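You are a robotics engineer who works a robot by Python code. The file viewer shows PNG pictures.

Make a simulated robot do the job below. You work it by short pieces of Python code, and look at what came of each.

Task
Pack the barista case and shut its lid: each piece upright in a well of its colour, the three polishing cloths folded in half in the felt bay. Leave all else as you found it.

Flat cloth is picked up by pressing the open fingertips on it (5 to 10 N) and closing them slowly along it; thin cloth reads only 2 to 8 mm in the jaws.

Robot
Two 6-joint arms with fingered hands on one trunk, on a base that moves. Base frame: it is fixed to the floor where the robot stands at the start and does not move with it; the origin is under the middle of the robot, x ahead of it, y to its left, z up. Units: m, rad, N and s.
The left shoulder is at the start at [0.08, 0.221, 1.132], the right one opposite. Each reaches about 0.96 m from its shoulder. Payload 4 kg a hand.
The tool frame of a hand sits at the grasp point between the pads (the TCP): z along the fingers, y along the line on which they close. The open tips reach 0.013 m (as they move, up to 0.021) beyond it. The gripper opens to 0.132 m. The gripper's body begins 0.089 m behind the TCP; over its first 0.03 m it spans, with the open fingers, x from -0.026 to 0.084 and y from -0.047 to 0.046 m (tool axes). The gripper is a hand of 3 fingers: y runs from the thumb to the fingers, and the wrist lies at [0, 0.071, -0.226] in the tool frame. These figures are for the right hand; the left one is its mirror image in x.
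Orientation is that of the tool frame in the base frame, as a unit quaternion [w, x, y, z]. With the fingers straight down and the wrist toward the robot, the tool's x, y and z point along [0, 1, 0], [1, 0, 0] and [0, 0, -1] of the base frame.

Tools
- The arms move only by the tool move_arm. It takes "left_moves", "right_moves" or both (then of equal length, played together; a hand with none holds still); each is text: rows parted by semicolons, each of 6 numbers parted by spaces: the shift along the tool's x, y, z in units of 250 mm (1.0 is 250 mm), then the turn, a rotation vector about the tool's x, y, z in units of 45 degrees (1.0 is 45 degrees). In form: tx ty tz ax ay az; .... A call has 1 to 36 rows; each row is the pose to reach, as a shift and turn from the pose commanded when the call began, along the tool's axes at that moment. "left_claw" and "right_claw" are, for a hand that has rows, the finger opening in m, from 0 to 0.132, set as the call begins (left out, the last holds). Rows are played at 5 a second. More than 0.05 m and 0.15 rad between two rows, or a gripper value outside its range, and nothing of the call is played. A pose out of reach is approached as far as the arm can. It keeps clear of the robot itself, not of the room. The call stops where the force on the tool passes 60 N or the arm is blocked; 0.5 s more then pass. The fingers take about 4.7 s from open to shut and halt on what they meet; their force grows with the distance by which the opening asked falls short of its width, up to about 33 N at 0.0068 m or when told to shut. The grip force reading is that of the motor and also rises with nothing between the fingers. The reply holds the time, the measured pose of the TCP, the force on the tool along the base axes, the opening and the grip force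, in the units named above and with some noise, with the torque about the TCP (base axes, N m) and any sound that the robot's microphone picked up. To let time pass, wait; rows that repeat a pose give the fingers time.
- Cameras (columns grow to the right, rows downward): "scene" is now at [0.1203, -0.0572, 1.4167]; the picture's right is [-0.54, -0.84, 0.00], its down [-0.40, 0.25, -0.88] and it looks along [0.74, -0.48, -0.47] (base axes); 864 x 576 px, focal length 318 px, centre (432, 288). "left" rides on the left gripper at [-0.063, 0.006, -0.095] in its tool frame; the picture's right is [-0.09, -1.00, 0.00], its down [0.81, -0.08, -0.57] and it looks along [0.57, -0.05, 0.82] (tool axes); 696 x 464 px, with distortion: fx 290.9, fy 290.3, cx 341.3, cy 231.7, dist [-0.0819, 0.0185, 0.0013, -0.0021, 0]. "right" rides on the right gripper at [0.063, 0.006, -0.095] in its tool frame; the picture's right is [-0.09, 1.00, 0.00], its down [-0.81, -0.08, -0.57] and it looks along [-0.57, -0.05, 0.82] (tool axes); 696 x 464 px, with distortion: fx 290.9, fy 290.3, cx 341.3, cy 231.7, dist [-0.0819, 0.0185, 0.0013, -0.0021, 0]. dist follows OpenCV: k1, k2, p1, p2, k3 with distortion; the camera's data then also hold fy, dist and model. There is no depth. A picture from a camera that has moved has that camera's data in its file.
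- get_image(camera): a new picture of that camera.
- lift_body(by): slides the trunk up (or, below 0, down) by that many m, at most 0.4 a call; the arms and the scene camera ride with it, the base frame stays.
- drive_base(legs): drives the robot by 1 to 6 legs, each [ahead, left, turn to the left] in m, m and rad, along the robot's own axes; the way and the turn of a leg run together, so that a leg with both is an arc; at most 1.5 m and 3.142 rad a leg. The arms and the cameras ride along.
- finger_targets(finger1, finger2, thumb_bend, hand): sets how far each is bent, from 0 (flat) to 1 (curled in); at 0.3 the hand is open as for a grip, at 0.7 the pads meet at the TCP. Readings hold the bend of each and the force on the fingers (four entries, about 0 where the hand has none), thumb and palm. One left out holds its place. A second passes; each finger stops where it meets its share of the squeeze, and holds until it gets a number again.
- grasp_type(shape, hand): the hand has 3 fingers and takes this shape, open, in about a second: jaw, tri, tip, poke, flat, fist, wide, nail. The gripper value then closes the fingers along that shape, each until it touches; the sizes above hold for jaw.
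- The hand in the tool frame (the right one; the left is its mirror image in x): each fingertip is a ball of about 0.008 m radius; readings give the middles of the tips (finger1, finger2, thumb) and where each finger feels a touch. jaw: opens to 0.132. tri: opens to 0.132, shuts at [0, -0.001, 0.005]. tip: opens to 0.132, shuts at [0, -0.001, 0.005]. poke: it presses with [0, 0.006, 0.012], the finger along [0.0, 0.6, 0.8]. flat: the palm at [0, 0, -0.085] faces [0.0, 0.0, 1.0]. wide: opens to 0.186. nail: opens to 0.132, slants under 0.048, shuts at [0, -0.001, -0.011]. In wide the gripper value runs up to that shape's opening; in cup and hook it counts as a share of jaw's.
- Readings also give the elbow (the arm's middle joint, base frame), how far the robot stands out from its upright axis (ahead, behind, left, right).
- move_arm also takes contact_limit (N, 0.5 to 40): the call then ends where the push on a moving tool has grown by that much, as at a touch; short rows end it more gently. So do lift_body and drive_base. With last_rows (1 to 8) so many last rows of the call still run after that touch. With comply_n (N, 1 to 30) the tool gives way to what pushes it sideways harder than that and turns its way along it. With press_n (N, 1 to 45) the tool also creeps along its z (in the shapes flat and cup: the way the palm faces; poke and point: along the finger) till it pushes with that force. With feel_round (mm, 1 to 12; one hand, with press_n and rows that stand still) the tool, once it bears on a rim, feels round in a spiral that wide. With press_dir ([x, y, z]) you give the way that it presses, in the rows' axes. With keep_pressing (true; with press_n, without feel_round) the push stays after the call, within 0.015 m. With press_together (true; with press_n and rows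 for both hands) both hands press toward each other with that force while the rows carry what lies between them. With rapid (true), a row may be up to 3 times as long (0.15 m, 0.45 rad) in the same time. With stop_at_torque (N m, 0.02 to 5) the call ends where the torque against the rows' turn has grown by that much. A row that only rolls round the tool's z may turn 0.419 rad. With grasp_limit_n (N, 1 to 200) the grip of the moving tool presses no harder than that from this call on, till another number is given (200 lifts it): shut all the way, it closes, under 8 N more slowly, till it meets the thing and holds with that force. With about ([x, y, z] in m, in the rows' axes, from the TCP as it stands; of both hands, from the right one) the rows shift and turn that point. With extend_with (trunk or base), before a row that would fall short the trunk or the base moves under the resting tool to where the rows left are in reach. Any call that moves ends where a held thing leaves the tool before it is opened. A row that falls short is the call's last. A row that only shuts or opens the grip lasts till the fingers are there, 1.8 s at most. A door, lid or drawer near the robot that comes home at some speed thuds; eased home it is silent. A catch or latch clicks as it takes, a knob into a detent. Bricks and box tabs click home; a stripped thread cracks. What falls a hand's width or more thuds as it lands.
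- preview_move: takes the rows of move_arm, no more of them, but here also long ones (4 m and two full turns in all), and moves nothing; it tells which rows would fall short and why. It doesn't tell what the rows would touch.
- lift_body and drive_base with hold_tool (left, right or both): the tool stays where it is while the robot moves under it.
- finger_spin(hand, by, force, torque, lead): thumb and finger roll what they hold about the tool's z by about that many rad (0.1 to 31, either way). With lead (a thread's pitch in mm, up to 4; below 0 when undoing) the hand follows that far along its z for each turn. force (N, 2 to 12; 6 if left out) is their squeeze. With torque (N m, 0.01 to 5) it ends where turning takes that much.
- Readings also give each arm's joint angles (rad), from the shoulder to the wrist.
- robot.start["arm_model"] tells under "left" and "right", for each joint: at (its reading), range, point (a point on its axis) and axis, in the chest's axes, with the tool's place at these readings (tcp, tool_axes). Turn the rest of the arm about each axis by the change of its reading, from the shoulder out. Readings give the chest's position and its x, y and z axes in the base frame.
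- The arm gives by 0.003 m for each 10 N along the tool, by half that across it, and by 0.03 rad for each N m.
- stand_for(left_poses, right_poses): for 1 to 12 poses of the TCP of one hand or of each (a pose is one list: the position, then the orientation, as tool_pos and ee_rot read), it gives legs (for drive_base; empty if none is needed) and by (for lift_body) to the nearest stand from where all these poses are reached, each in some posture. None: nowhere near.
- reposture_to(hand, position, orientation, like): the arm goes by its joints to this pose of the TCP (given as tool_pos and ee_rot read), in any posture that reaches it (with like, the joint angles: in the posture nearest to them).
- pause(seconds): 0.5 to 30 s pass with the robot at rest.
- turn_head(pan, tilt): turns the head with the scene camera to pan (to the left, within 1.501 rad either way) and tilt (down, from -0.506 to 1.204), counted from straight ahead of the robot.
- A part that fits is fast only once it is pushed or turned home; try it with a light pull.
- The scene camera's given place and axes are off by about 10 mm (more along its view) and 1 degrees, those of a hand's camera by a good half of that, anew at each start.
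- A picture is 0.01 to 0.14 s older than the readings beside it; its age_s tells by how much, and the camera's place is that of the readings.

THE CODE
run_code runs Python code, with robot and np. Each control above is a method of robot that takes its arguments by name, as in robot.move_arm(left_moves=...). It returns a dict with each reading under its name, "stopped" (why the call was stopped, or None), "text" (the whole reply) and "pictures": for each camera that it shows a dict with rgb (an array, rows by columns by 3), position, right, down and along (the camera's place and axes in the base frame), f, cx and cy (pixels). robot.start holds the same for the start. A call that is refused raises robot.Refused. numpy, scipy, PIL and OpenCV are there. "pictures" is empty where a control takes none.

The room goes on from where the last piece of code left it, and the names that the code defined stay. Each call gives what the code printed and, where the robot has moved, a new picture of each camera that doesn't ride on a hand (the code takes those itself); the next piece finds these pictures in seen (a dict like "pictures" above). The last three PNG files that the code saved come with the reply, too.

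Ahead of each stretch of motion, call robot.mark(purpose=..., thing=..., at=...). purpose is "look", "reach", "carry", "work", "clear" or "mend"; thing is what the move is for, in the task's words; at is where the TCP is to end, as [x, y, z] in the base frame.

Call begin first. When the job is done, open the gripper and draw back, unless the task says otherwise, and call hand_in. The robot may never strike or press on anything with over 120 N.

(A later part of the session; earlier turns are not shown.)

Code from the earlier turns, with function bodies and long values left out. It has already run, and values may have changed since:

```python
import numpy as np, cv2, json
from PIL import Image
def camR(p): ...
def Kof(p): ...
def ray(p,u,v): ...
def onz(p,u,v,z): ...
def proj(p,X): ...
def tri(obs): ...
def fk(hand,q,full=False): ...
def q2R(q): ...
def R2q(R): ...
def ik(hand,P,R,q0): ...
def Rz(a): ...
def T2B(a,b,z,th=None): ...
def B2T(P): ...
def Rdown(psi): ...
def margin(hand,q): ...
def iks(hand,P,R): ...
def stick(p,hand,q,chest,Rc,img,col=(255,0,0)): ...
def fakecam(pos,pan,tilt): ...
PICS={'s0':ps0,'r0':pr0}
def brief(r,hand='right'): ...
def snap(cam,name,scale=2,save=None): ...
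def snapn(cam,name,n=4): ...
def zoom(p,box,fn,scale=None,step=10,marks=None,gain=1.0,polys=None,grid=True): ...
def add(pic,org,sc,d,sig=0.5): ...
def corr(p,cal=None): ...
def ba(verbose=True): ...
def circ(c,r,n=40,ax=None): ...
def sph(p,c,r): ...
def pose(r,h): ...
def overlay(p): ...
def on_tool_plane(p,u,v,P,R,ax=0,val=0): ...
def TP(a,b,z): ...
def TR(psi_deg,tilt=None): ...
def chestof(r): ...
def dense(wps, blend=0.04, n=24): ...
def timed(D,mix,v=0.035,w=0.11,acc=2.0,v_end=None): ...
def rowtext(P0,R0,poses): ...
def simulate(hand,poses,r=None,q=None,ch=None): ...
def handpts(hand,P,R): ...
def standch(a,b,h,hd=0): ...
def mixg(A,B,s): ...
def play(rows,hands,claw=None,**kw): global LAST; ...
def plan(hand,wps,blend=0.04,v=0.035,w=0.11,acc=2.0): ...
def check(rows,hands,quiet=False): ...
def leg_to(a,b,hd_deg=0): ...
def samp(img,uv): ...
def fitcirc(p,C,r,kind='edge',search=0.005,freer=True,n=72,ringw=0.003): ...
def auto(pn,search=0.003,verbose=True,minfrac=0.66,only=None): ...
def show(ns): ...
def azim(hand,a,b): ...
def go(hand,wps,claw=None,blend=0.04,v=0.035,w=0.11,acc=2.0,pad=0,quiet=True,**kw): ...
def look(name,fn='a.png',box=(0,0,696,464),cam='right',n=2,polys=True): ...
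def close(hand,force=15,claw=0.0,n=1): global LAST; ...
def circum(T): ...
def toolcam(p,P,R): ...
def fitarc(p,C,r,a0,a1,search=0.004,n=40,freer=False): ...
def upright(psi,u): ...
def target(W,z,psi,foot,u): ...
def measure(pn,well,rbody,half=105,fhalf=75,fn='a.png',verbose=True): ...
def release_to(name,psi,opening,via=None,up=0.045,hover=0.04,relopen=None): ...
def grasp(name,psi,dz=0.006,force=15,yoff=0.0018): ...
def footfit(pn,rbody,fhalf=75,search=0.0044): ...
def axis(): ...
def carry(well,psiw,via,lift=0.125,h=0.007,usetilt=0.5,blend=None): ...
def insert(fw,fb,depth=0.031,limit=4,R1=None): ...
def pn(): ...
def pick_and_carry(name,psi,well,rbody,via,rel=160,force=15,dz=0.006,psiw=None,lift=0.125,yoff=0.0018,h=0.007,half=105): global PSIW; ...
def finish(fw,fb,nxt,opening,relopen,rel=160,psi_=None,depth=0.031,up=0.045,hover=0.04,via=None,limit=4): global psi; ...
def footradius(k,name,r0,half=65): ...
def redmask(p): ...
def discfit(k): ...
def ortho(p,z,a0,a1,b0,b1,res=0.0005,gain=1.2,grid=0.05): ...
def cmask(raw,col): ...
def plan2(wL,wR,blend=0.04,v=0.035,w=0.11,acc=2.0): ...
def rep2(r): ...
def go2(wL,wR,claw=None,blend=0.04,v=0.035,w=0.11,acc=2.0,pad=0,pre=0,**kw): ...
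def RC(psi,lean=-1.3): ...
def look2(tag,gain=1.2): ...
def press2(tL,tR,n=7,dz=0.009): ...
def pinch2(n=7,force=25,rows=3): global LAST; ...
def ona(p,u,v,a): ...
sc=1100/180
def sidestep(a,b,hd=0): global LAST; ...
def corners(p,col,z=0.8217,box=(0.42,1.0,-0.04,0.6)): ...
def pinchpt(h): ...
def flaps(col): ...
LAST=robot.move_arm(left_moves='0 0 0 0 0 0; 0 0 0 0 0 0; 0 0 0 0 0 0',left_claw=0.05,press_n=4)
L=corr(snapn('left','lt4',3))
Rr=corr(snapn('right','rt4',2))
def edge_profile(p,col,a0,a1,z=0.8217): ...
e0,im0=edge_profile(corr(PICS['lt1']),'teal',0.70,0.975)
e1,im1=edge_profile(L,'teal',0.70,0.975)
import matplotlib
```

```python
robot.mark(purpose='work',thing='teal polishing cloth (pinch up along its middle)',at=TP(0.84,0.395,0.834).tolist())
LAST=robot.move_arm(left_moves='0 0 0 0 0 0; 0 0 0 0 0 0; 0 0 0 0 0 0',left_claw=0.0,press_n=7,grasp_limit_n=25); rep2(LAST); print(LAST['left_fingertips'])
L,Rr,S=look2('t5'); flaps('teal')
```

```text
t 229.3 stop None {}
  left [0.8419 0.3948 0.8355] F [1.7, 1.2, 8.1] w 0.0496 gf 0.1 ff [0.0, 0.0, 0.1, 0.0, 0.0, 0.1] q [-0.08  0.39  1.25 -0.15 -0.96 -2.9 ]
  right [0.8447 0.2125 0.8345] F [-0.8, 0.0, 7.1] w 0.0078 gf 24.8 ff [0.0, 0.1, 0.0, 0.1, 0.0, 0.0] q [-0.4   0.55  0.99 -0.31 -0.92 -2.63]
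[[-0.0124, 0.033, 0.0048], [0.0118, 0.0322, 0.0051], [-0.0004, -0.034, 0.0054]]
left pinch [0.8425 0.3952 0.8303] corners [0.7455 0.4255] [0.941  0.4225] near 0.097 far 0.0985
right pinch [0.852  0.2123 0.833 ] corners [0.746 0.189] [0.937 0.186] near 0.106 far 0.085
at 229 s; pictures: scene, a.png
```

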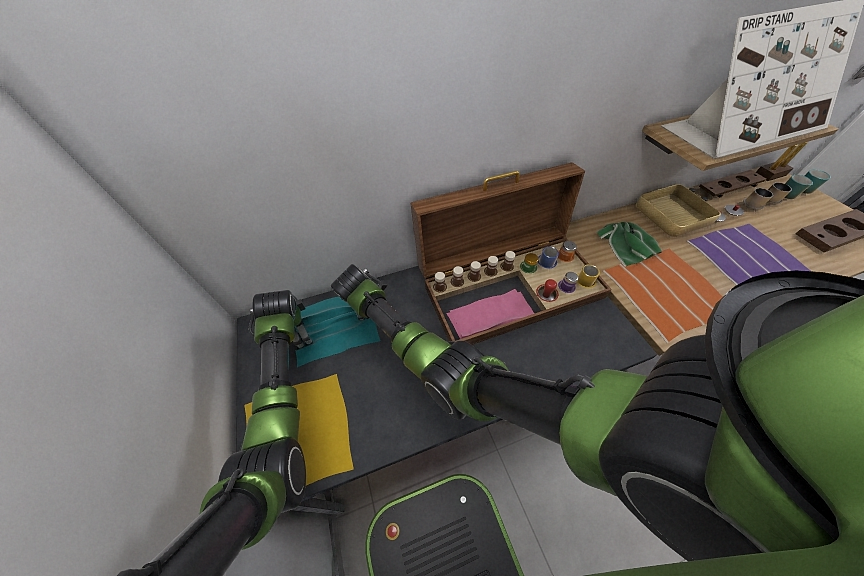

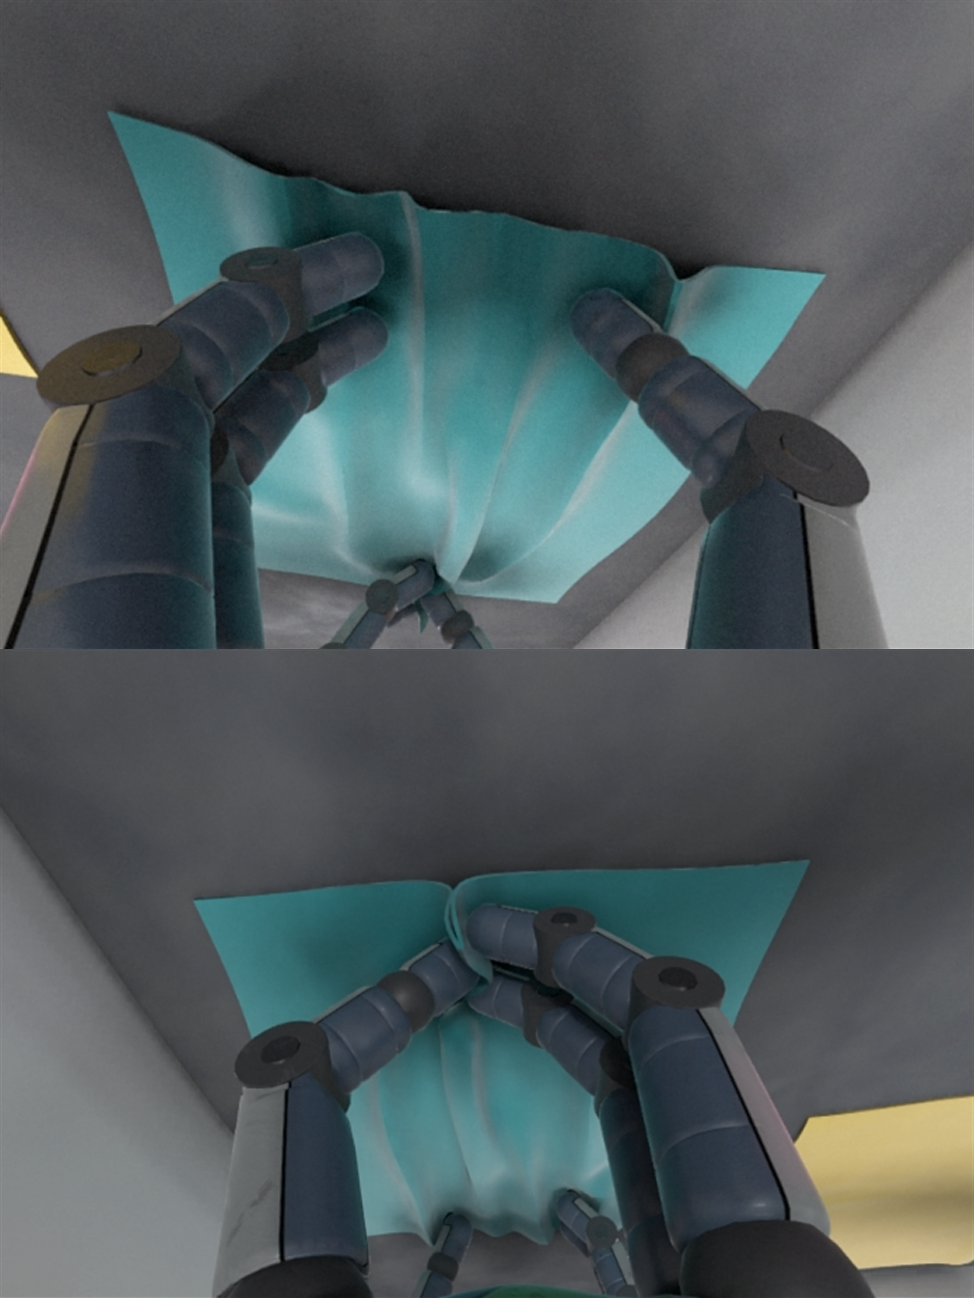

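```python
print(LAST['text'])
L,Rr,S=look2('t6')
```

```text
t: 229.3
left_tool_pos: [0.9191, 0.141, 0.8355]
left_ee_rot: [-0.003, -0.645, 0.764, 0.003]
left_wrist_force: [1.7, 1.2, 8.1]
left_mean force: [1.56, 1.13, 7.04]
left_ft_torque: [-0.21, -0.05, 0.05]
left_grip_width: 0.0496
left_grip_force: 0.1
left_shape: jaw
left_bend: [0.55, 0.55, 0.55]
left_finger forces: [0.0, 0.0, 0.1, 0.0, 0.0, 0.1]
left_fingertips: [[-0.0124, 0.033, 0.0048], [0.0118, 0.0322, 0.0051], [-0.0004, -0.034, 0.0054]]
left_joint angles: [-0.08, 0.387, 0.0, 1.246, -0.15, -0.956, -2.902]
left_elbow: [0.528, 0.275, 1.079]
right_tool_pos: [0.8703, -0.0346, 0.8345]
right_ee_rot: [-0.004, -0.602, 0.798, 0.008]
right_wrist_force: [-0.8, 0.0, 7.1]
right_mean force: [-0.9, 0.4, 7.37]
right_ft_torque: [0.06, -0.1, 0.0]
right_grip_width: 0.0078
right_grip_force: 24.8
right_shape: jaw
right_bend: [0.74, 0.75, 0.64]
right_finger forces: [0.0, 0.1, 0.0, 0.1, 0.0, 0.0]
right_fingertips: [[0.0117, 0.0005, 0.0012], [-0.0117, -0.0034, 0.0027], [0.0006, -0.0132, 0.0008]]
right_joint angles: [-0.405, 0.55, 0.0, 0.988, -0.312, -0.918, -2.628]
right_elbow: [0.466, -0.059, 1.112]
left joints allow a turn about the tool's z of: [0.0, -1.745]
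trunk travel left (down, up): [-0.664, 0.176]
robot x, y, heading: [0.2278, 0.1452, -0.285]
stands out: [0.74, 0.29, 0.3, 0.32]
chest position: [0.2267, 0.1474, 1.4118]
chest axes: [[0.9607, -0.2777, -0.0017], [0.2777, 0.9607, -0.0002], [0.0017, -0.0002, 1.0]]
head pan, tilt: [-0.353, 0.92]
at 229 s; pictures: a.png
```

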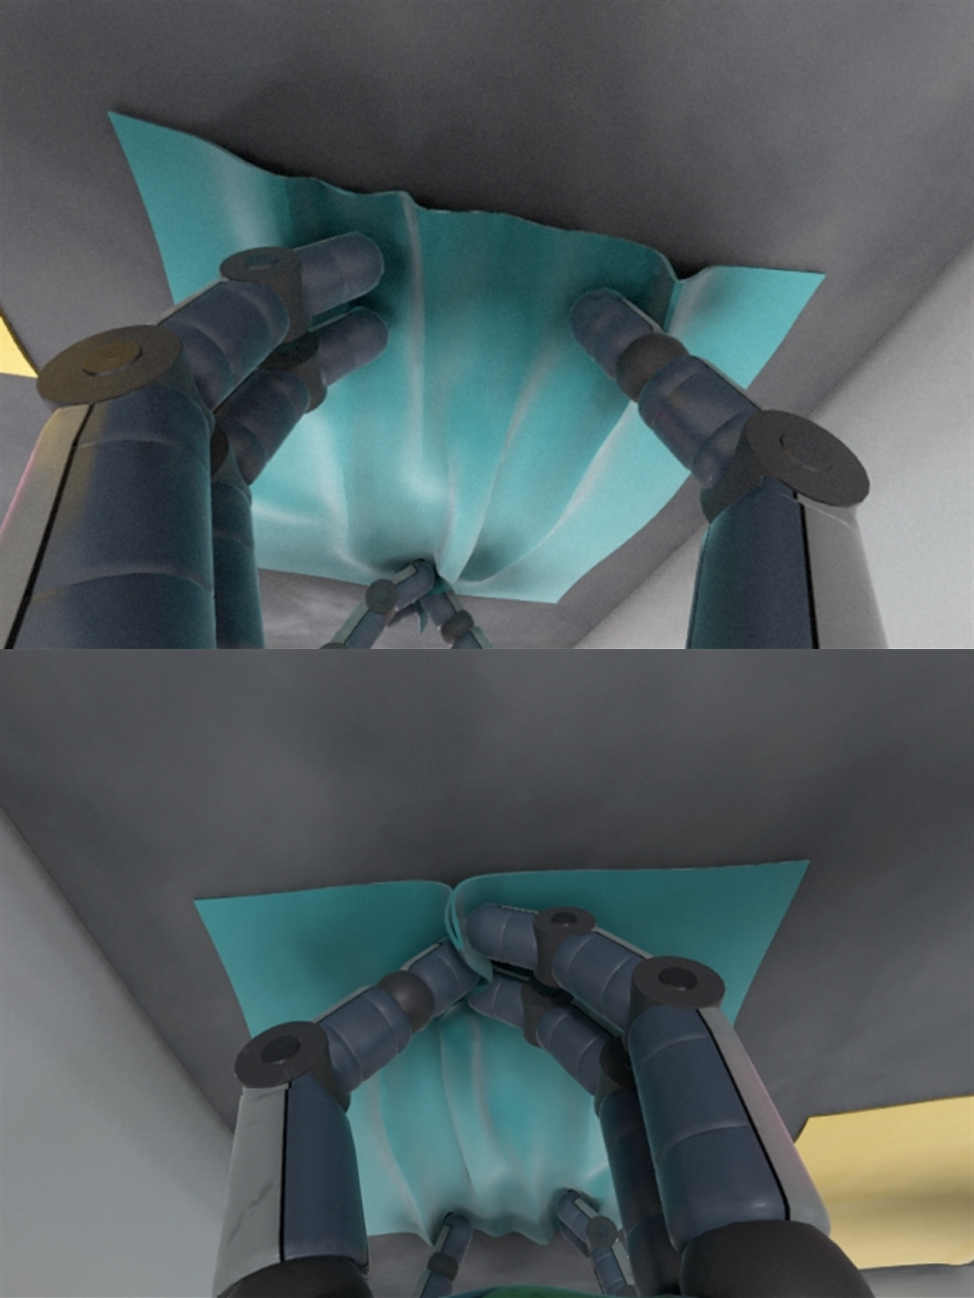

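```python
LAST=robot.move_arm(left_moves='; '.join(['0 0 0 0 0 0']*4),left_claw=0.0,press_n=7,grasp_limit_n=25); rep2(LAST); print(LAST['left_fingertips'],LAST['left_bend'])
L,Rr,S=look2('t7'); flaps('teal')
```

```text
t 230.6 stop None {}
  left [0.8421 0.3948 0.8351] F [2.2, 1.0, 8.0] w 0.0503 gf 0.1 ff [0.0, 0.1, 0.0, 0.0, 0.0, 0.1] q [-0.08  0.39  1.24 -0.15 -0.96 -2.9 ]
  right [0.8447 0.2125 0.8345] F [-0.7, 0.5, 7.3] w 0.0078 gf 24.7 ff [0.0, 0.1, 0.0, 0.0, 0.0, 0.0] q [-0.4   0.55  0.99 -0.31 -0.92 -2.63]
[[-0.0124, 0.033, 0.0048], [0.0118, 0.0322, 0.0051], [-0.0003, -0.0343, 0.0043]] [0.55, 0.55, 0.55]
left pinch [0.8429 0.3952 0.8305] corners [0.7455 0.4255] [0.941  0.4225] near 0.0974 far 0.0981
right pinch [0.852  0.2123 0.833 ] corners [0.7455 0.1895] [0.937 0.186] near 0.1065 far 0.085
at 231 s; pictures: scene, a.png
```

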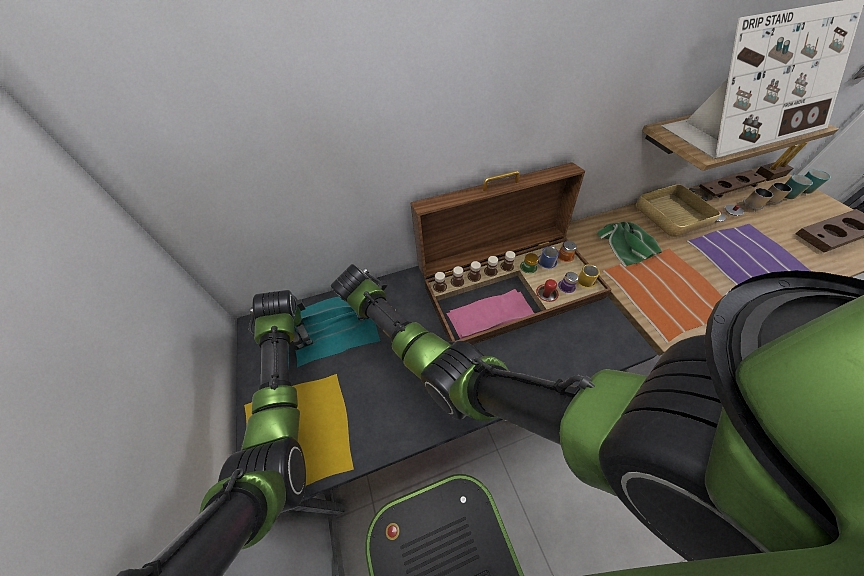

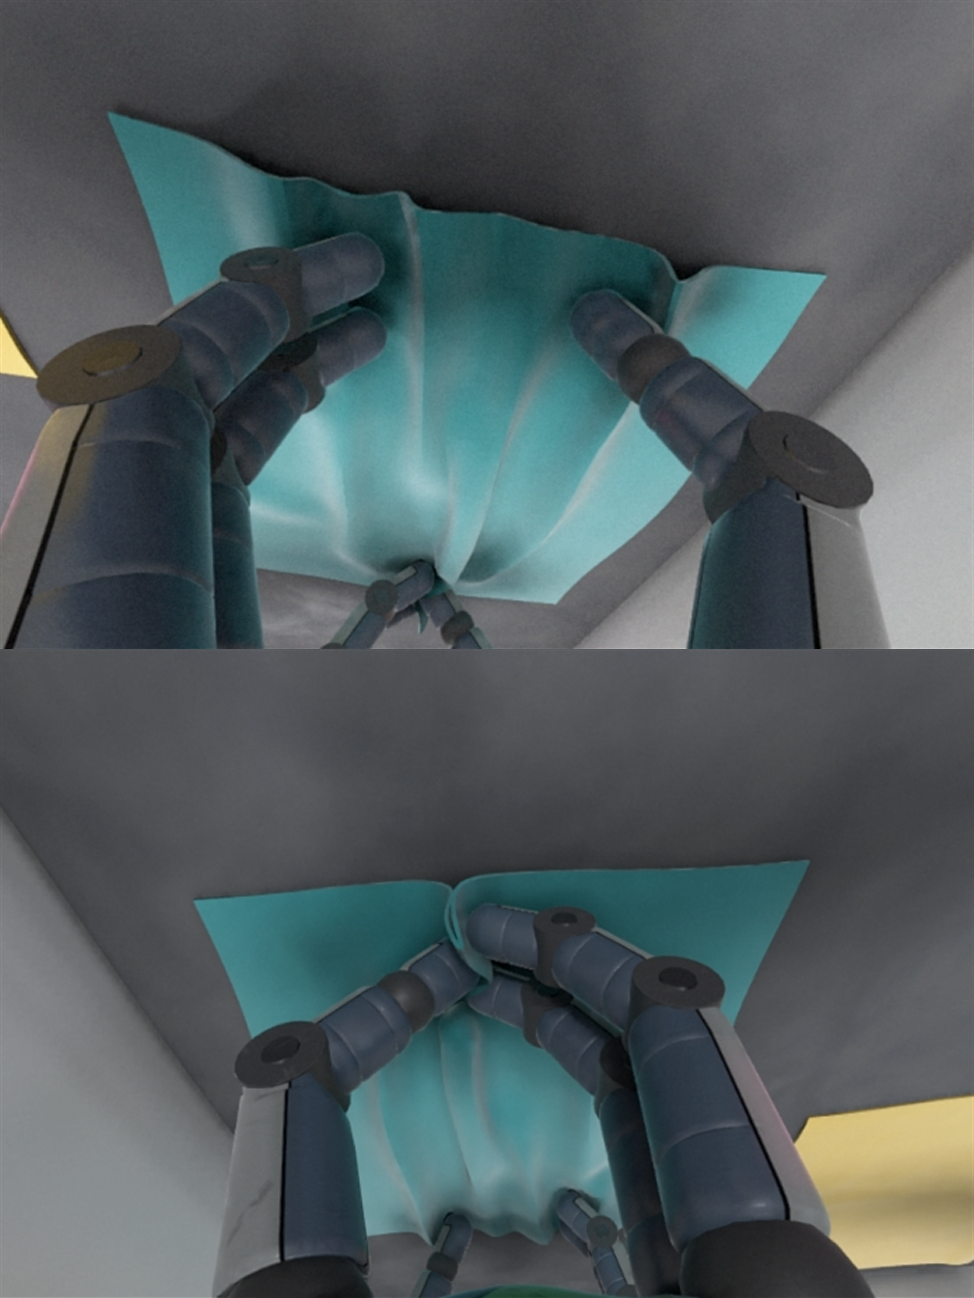

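```python
z='; '.join(['0 0 0 0 0 0']*4)
LAST=robot.move_arm(left_moves=z,right_moves=z,left_claw=0.001,right_claw=0.0,press_n=7,grasp_limit_n=25); rep2(LAST); print(LAST['left_fingertips'],LAST['left_bend'])
L,Rr,S=look2('t8'); flaps('teal')
```

```text
t 236.8 stop None {}
  left [0.8417 0.3947 0.835 ] F [2.6, 1.0, 6.0] w 0.0507 gf 0.1 ff [0.0, 0.0, 0.0, 0.0, 0.0, 0.1] q [-0.08  0.39  1.24 -0.15 -0.96 -2.9 ]
  right [0.8448 0.2126 0.8345] F [-0.9, 0.5, 7.1] w 0.0078 gf 25.0 ff [0.1, 0.0, 0.1, 0.1, 0.0, 0.0] q [-0.4   0.55  0.99 -0.31 -0.92 -2.63]
[[-0.0124, 0.033, 0.0048], [0.0118, 0.0322, 0.0051], [-0.0003, -0.0343, 0.0043]] [0.55, 0.55, 0.54]
left pinch [0.8425 0.3951 0.8304] corners [0.745  0.4255] [0.9405 0.4225] near 0.0975 far 0.098
right pinch [0.8521 0.2123 0.833 ] corners [0.745  0.1895] [0.9375 0.1865] near 0.1071 far 0.0854
at 237 s; pictures: scene, a.png
```

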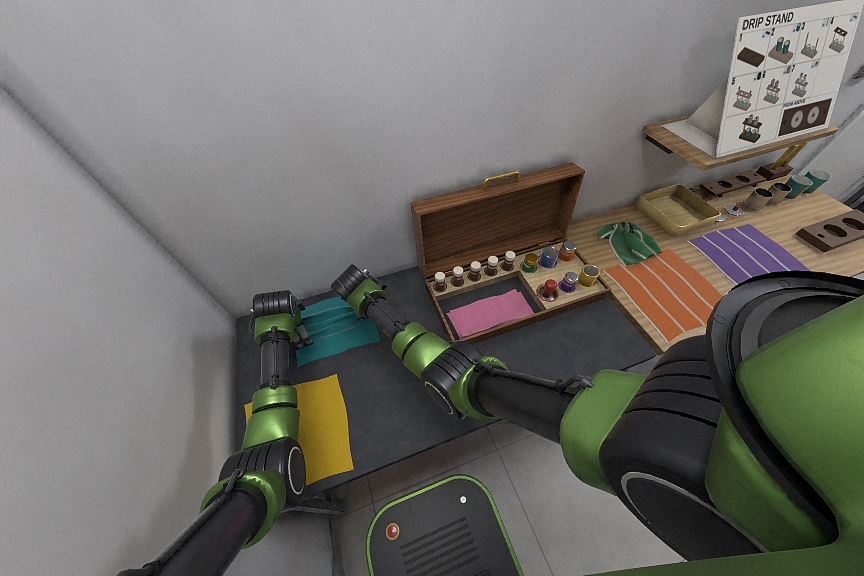

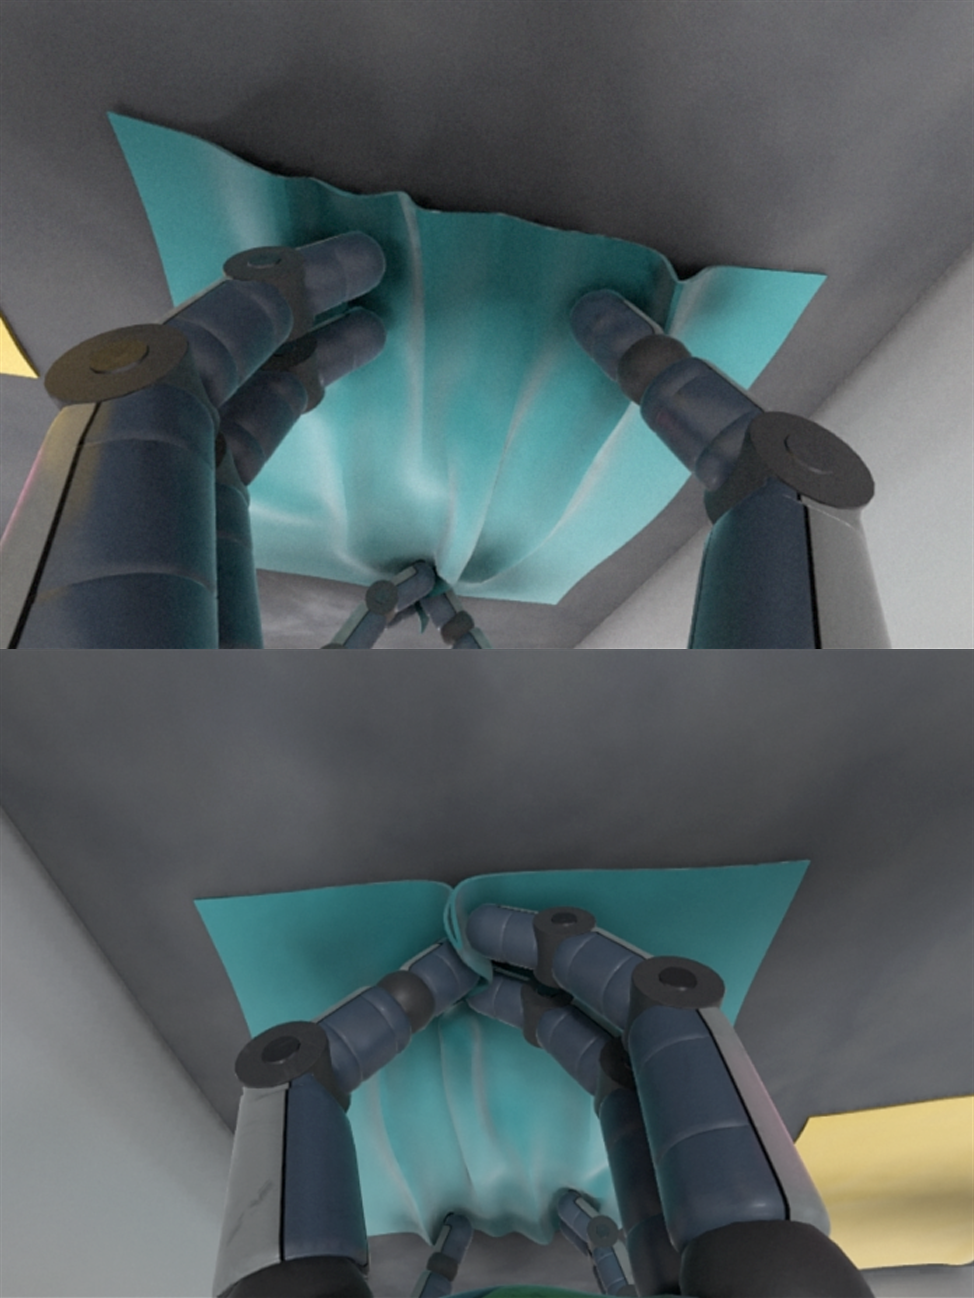

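```python
robot.mark(purpose='mend',thing='teal polishing cloth (left fingers would not shut)',at=TP(0.843,0.395,0.843).tolist())
PL,RL=pose(LAST,'left')
r=play([[(PL+[0,0,0.005],RL)],[(PL+TP(0.001,0,0.009),RL)]],['left']); rep2(r)
r=play([[pose(LAST,'left')]]*2,['left'],claw=0.044); rep2(r); print(LAST['left_fingertips'],LAST['left_bend'],LAST['left_ft_torque'])
L,Rr,S=look2('t9'); flaps('teal')
```

```text
t 237.6 stop None {}
  left [0.841  0.3951 0.8402] F [1.3, 1.3, 0.3] w 0.0507 gf 0.0 ff [0.0, 0.0, 0.1, 0.0, 0.0, 0.1] q [-0.08  0.39  1.26 -0.14 -0.98 -2.91]
  right [0.8449 0.2126 0.8345] F [-1.7, 0.6, 7.3] w 0.0078 gf 25.0 ff [0.0, 0.1, 0.0, 0.0, 0.0, 0.0] q [-0.4   0.55  0.99 -0.31 -0.92 -2.63]
t 238.7 stop None {}
  left [0.8409 0.3952 0.8403] F [1.3, 1.2, 0.2] w 0.0435 gf 0.1 ff [0.1, 0.0, 0.1, 0.0, 0.0, 0.0] q [-0.08  0.39  1.26 -0.14 -0.99 -2.91]
  right [0.8449 0.2126 0.8345] F [-1.5, 0.2, 7.5] w 0.0078 gf 25.0 ff [0.1, 0.0, 0.0, 0.1, 0.0, 0.1] q [-0.4   0.55  0.99 -0.31 -0.92 -2.63]
[[-0.0124, 0.0299, 0.005], [0.0115, 0.03, 0.0049], [0.0007, -0.0306, 0.0041]] [0.57, 0.57, 0.57] [-0.21, 0.18, 0.04]
left pinch [0.8412 0.3951 0.8358] corners [0.7455 0.4255] [0.941  0.4225] near 0.0957 far 0.0998
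right pinch [0.8522 0.2124 0.833 ] corners [0.746 0.189] [0.9375 0.1865] near 0.1062 far 0.0853
at 239 s; pictures: scene, a.png
```

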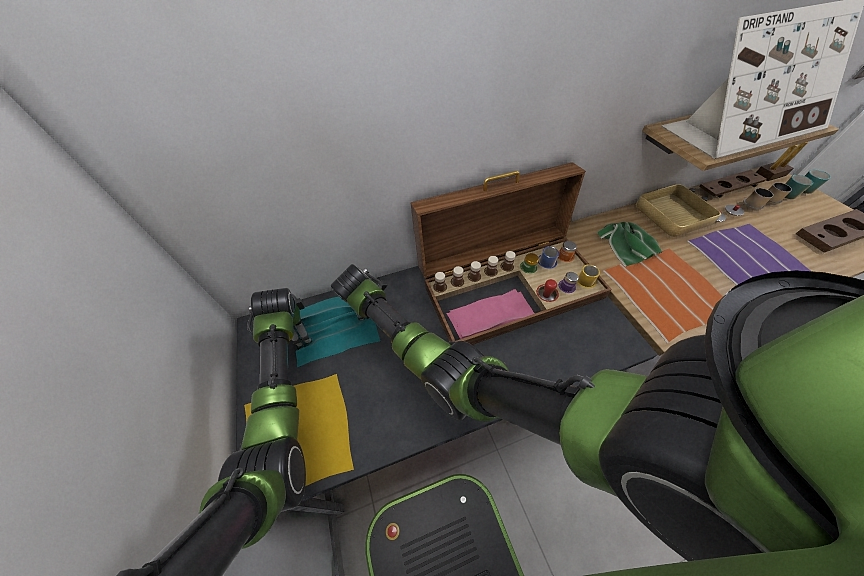

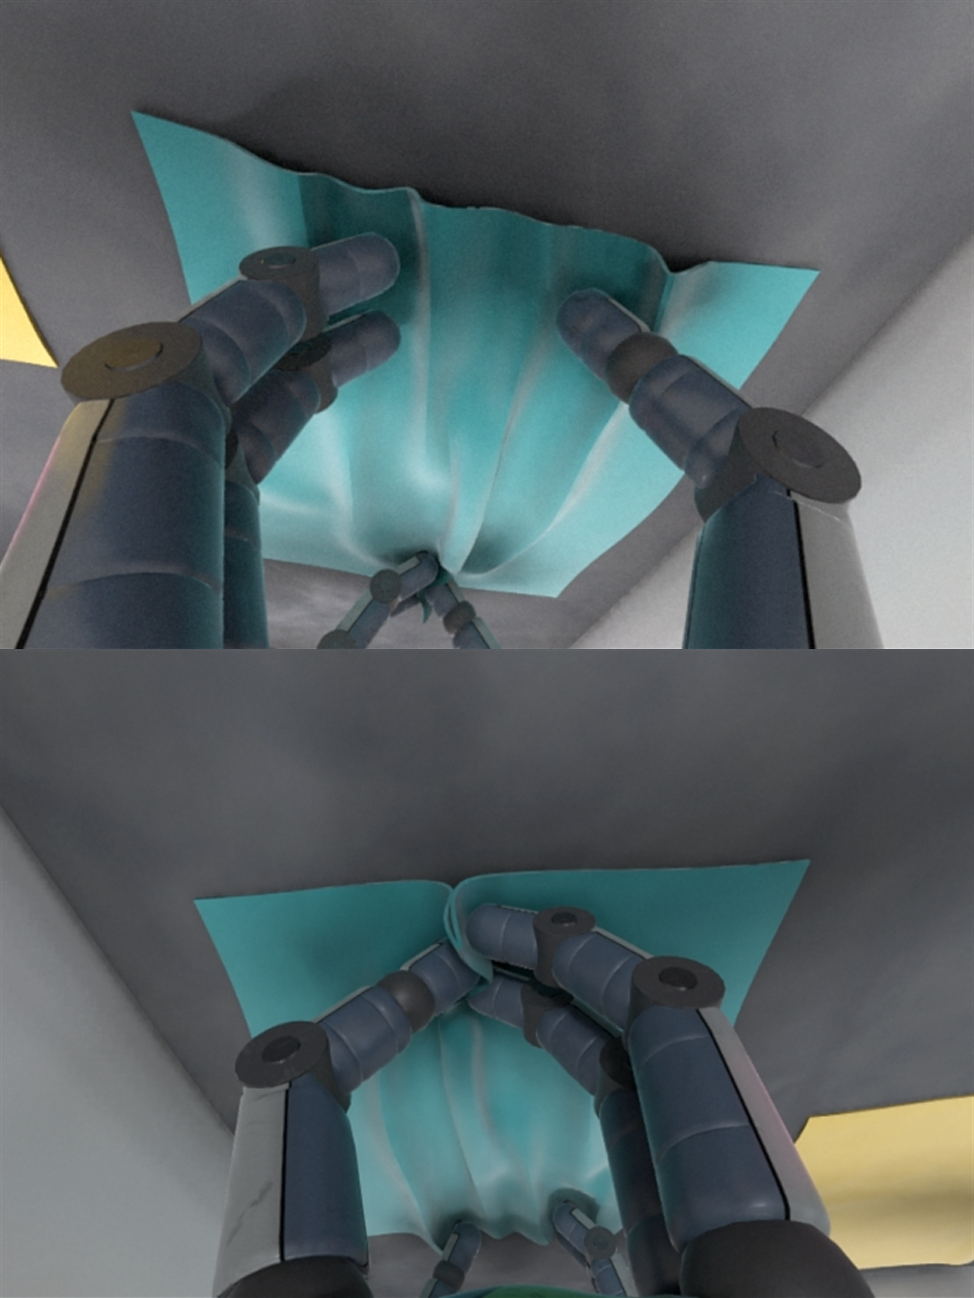

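```python
def split(h,T0):
    P,R=pose(LAST,h); dT=np.array(LAST[h+'_ft_torque'])-np.array(T0); t=np.array(LAST[h+'_fingertips']); half=(t[0,1]-t[2,1])/2
    tx=(R.T@dT)[0]; F=LAST[h+'_wrist_force'][2]
    print(h,'F',F,'torque about tool x',round(tx,3),'thumb minus fingers N',round(tx/half,1)); return tx
T0L=LAST['left_ft_torque']
robot.mark(purpose='work',thing='teal polishing cloth (pinch up along its middle)',at=TP(0.846,0.395,0.834).tolist())
Rn=RC(187.3,0.0)
rows=[[(TP(0.844,0.395,0.8405),Rn)]]+[[(TP(0.846,0.395,0.838),Rn)]]*5
r=play(rows,['left'],press_n=7); rep2(r); split('left',T0L)
```

```text
t 240.5 stop None {}
  left [0.8458 0.3949 0.8352] F [-0.9, 2.7, 7.6] w 0.0445 gf 0.0 ff [0.0, 0.0, 0.0, 0.1, 0.1, 0.0] q [-0.08  0.4   1.23 -0.16 -0.95 -2.89]
  right [0.8447 0.2125 0.8345] F [0.0, 0.2, 6.8] w 0.0078 gf 25.6 ff [0.0, 0.1, 0.0, 0.0, 0.0, 0.1] q [-0.4   0.55  0.99 -0.31 -0.92 -2.63]
left F 7.6 torque about tool x -0.223 thumb minus fingers N -7.1
at 241 s; pictures: scene
```

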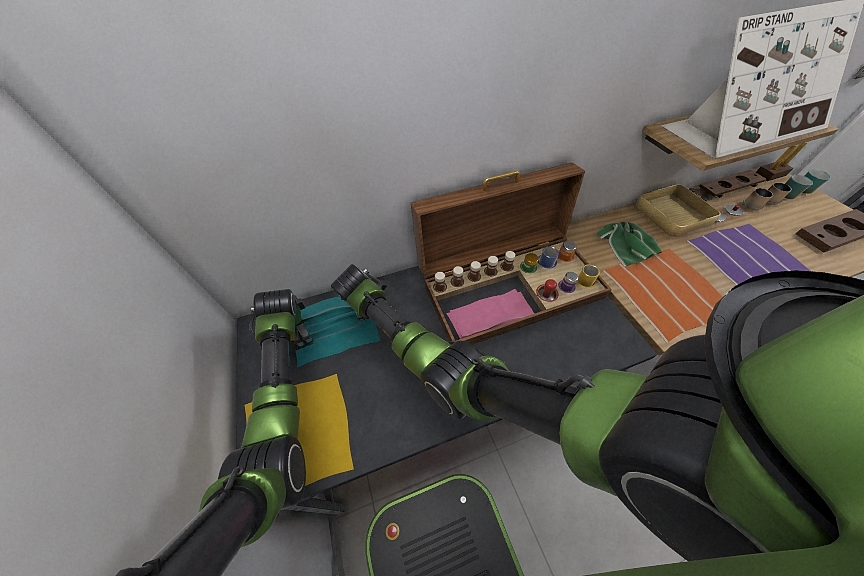

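```python
def lean(h,deg,n=3):
    global LAST
    LAST=robot.move_arm(**{h+'_moves':'; '.join([f'0 0 0 {deg/45:.5f} 0 0']*n)},press_n=7)
lean('left',-0.65); tx=split('left',T0L)
if abs(tx)<0.13:
    LAST=robot.move_arm(left_moves='; '.join(['0 0 0 0 0 0']*3),left_claw=0.0,press_n=7,grasp_limit_n=25); rep2(LAST); print(LAST['left_fingertips'])
    L,Rr,S=look2('t10'); flaps('teal')
```

```text
left F 4.3 torque about tool x 0.077 thumb minus fingers N 2.7
t 244.9 stop None {}
  left [0.8461 0.3946 0.8333] F [-1.7, 1.1, 7.4] w 0.0085 gf 25.1 ff [0.1, 0.1, 0.0, 0.1, 0.1, 0.1] q [-0.08  0.41  1.21 -0.16 -0.95 -2.89]
  right [0.8447 0.2125 0.8345] F [0.4, 0.6, 6.5] w 0.0078 gf 24.8 ff [0.0, 0.0, 0.0, 0.0, 0.1, 0.1] q [-0.4   0.55  0.99 -0.31 -0.92 -2.63]
[[-0.0125, 0.0206, 0.0042], [0.0125, 0.0147, 0.0043], [-0.0002, 0.0019, 0.0005]]
left pinch [0.8364 0.3935 0.8311] corners [0.751  0.4285] [0.9185 0.4275] near 0.0854 far 0.0821
right pinch [0.852  0.2123 0.833 ] corners [0.746 0.19 ] [0.9385 0.192 ] near 0.106 far 0.0865
at 245 s; pictures: scene, a.png
```

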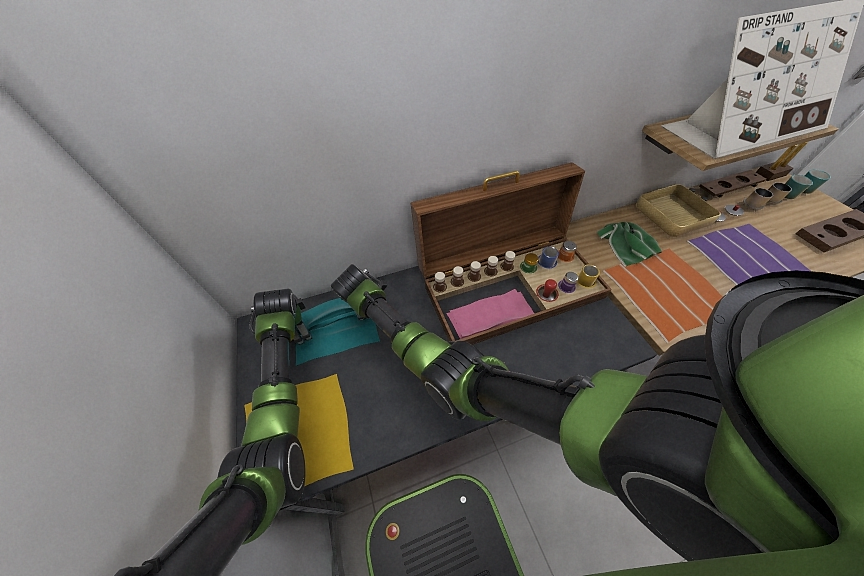

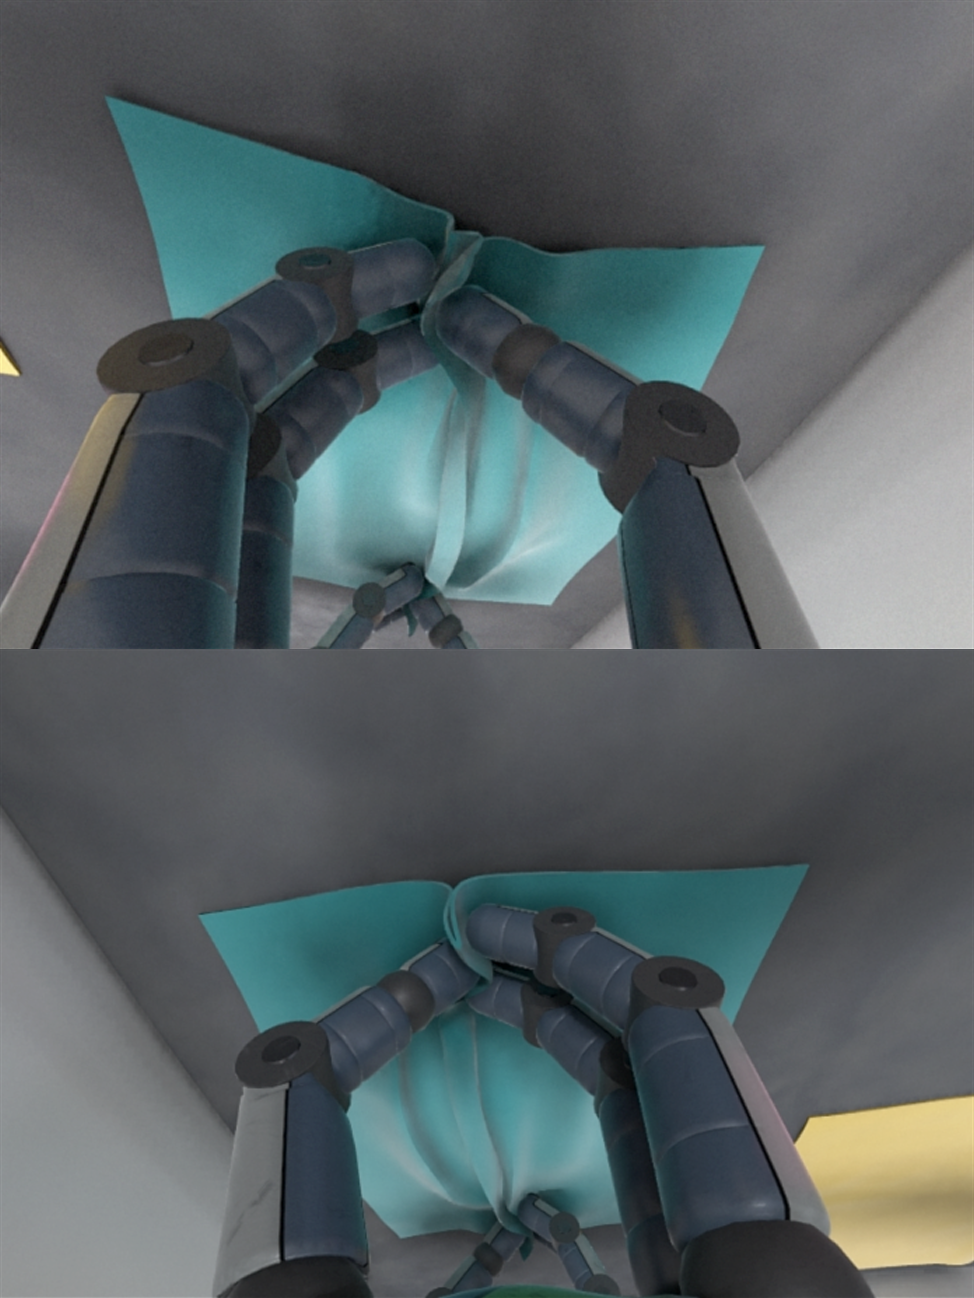

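```python
PL,RL=pose(LAST,'left'); PR,RR=pose(LAST,'right')
robot.mark(purpose='carry',thing='teal polishing cloth',at=TP(0.695,-0.244,0.875).tolist())
r=go2([(TP(0.848,0.3955,1.0),RC(188)),(TP(0.748,0.300,1.0),RC(182))],[(TP(0.838,0.212,1.0),RC(180)),(TP(0.731,0.116,1.0),RC(179))],v=0.026,blend=0.045,pad=1)
print(LAST['left_fingertips'],LAST['right_fingertips'])
L,Rr,S=look2('t11'); zoom(S,(270,240,480,420),'b.png',grid=False,gain=1.2)
```

```text
t 248.1 stop None {}
  left [0.7486 0.2989 0.996 ] F [1.3, 1.0, 0.1] w 0.0065 gf 25.2 ff [0.0, 0.0, 0.0, 0.0, 0.0, 0.0] q [-0.3   0.29  1.88 -0.21 -1.52 -2.87]
  right [0.7314 0.1154 0.9974] F [0.2, 1.3, 1.0] w 0.0071 gf 24.7 ff [0.0, 0.0, 0.0, 0.1, 0.1, 0.1] q [-0.3   0.25  1.94 -0.2  -1.55 -2.88]
[[-0.0118, 0.0192, 0.0046], [0.0125, 0.0147, 0.0043], [0.0001, 0.003, -0.0004]] [[0.0119, -0.0016, 0.0009], [-0.0117, -0.0034, 0.0027], [0.0006, -0.0132, 0.0008]]
at 249 s; pictures: scene, a.png, b.png
```

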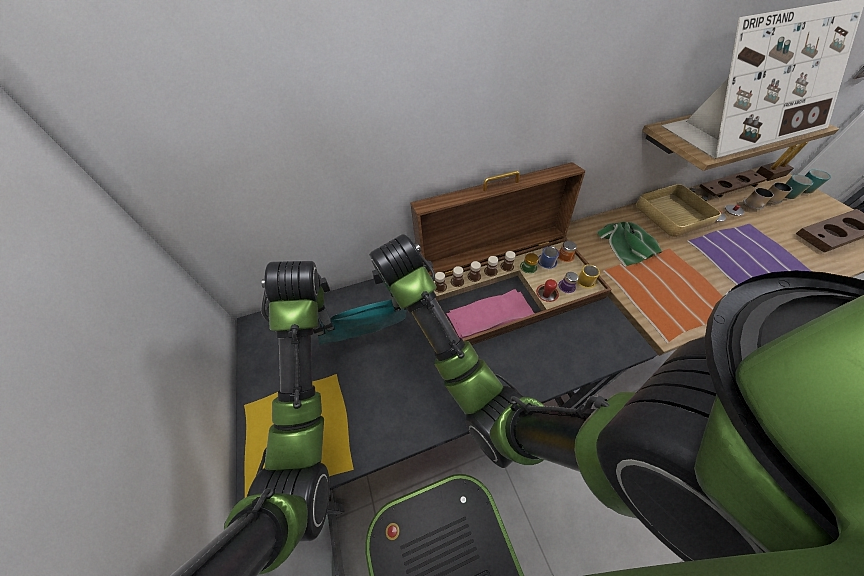

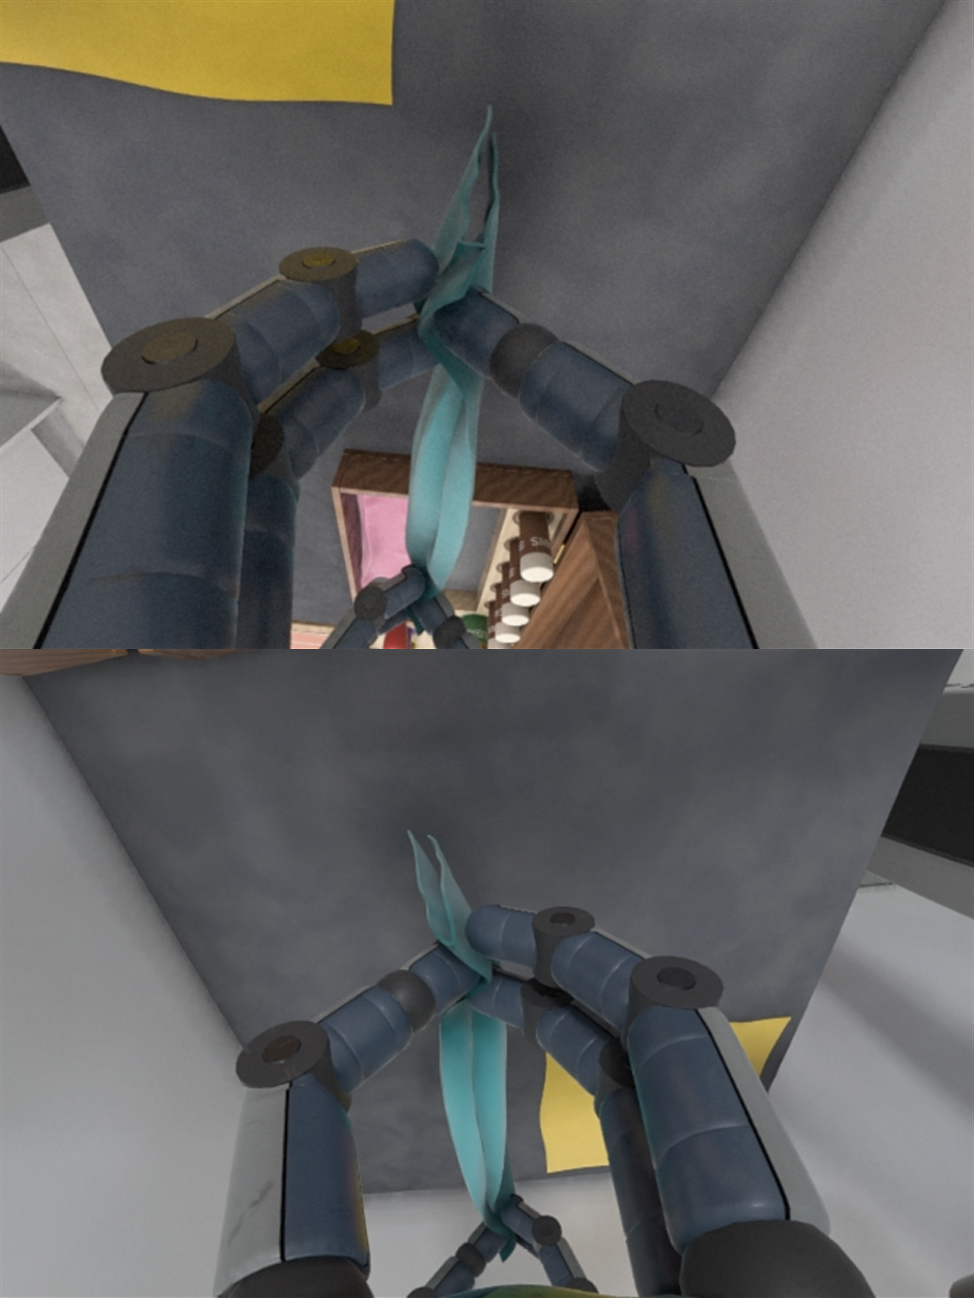

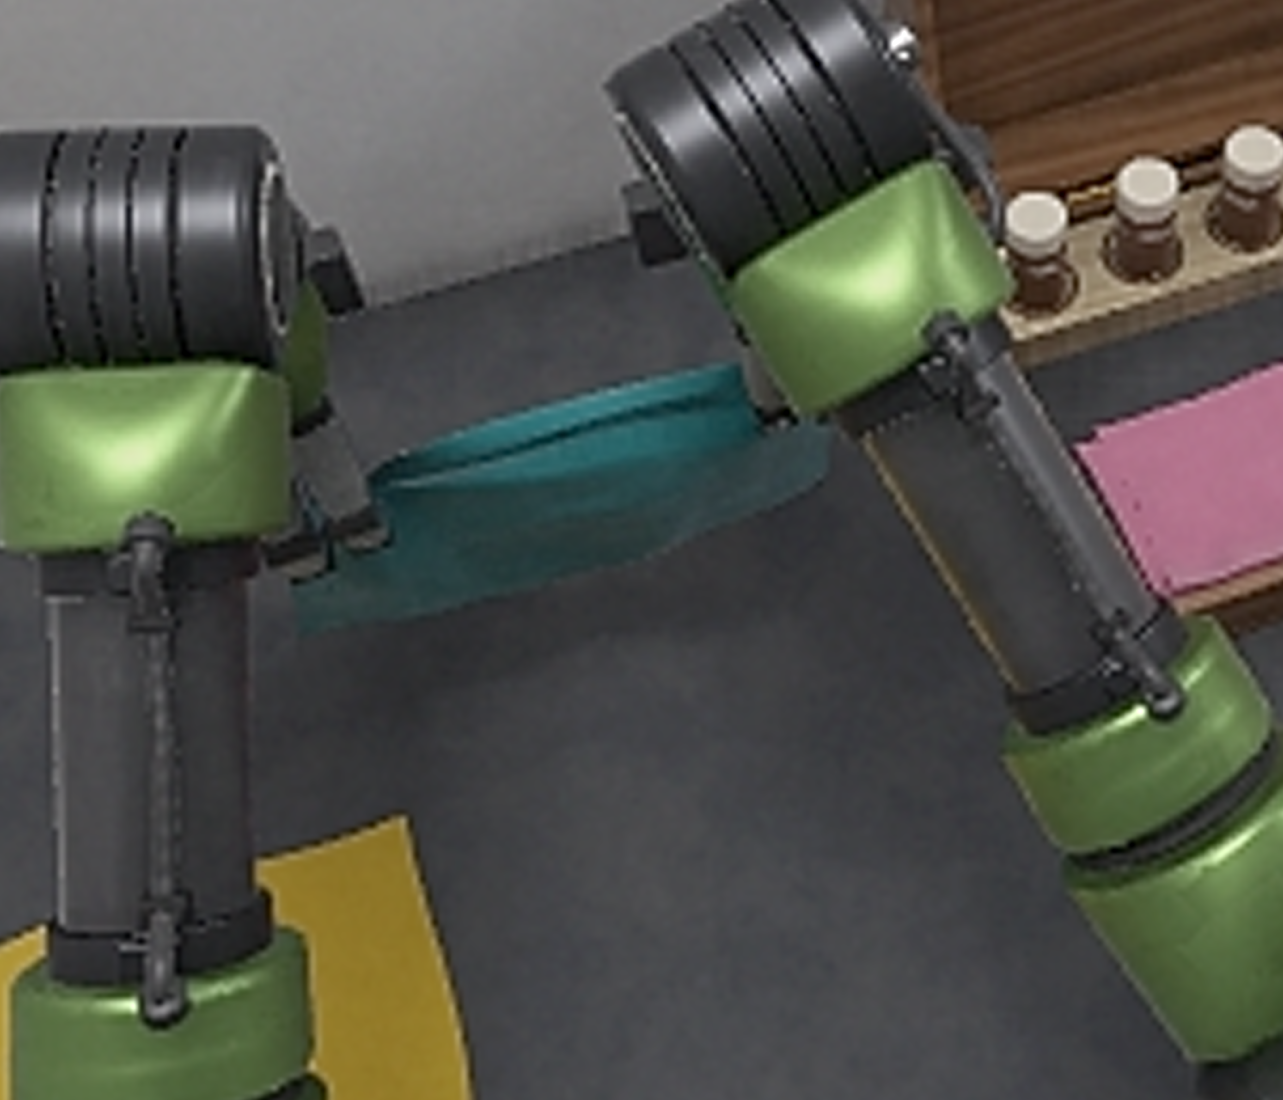

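```python
cl=tri([(S,270+298/sc,240+635/sc),(L,490/1.4,106/1.4)]); cr=tri([(S,270+826/sc,240+472/sc),(Rr,429/1.4,186/1.4)])
print(B2T(cl[0]),cl[1],B2T(cr[0]),cr[1])
mid=ona(S,270+600/sc,240+570/sc,0.745); print(mid)
low=min(cl[0][2],cr[0][2],mid[2]); print(low)
if low>0.872:
    sidestep(0.172,-0.156)
    L,Rr,S=look2('t12')
```

```text
[0.7462 0.3397 0.9038] [0.0005, 0.0005] [0.758  0.1027 0.8845] [0.0005, 0.0005]
[0.745  0.2119 0.8826]
0.8825756938421837
base [ 0.1711 -0.1556  1.4117] [0.1148, -0.2005, -0.293] [0.63, 0.29, 0.31, 0.31]
t 251.3 stop None {}
  left [ 0.7434 -0.0683  0.9957] F [1.4, 0.7, 0.0] w 0.0065 gf 25.2 ff [0.1, 0.0, 0.0, 0.0, 0.1, 0.0] q [-0.3   0.29  1.88 -0.21 -1.52 -2.87]
  right [ 0.7247 -0.2522  0.9979] F [0.2, 1.7, 0.9] w 0.0071 gf 24.9 ff [0.0, 0.0, 0.0, 0.1, 0.0, 0.0] q [-0.3   0.25  1.94 -0.2  -1.55 -2.88]
at 251 s; pictures: scene, a.png
```

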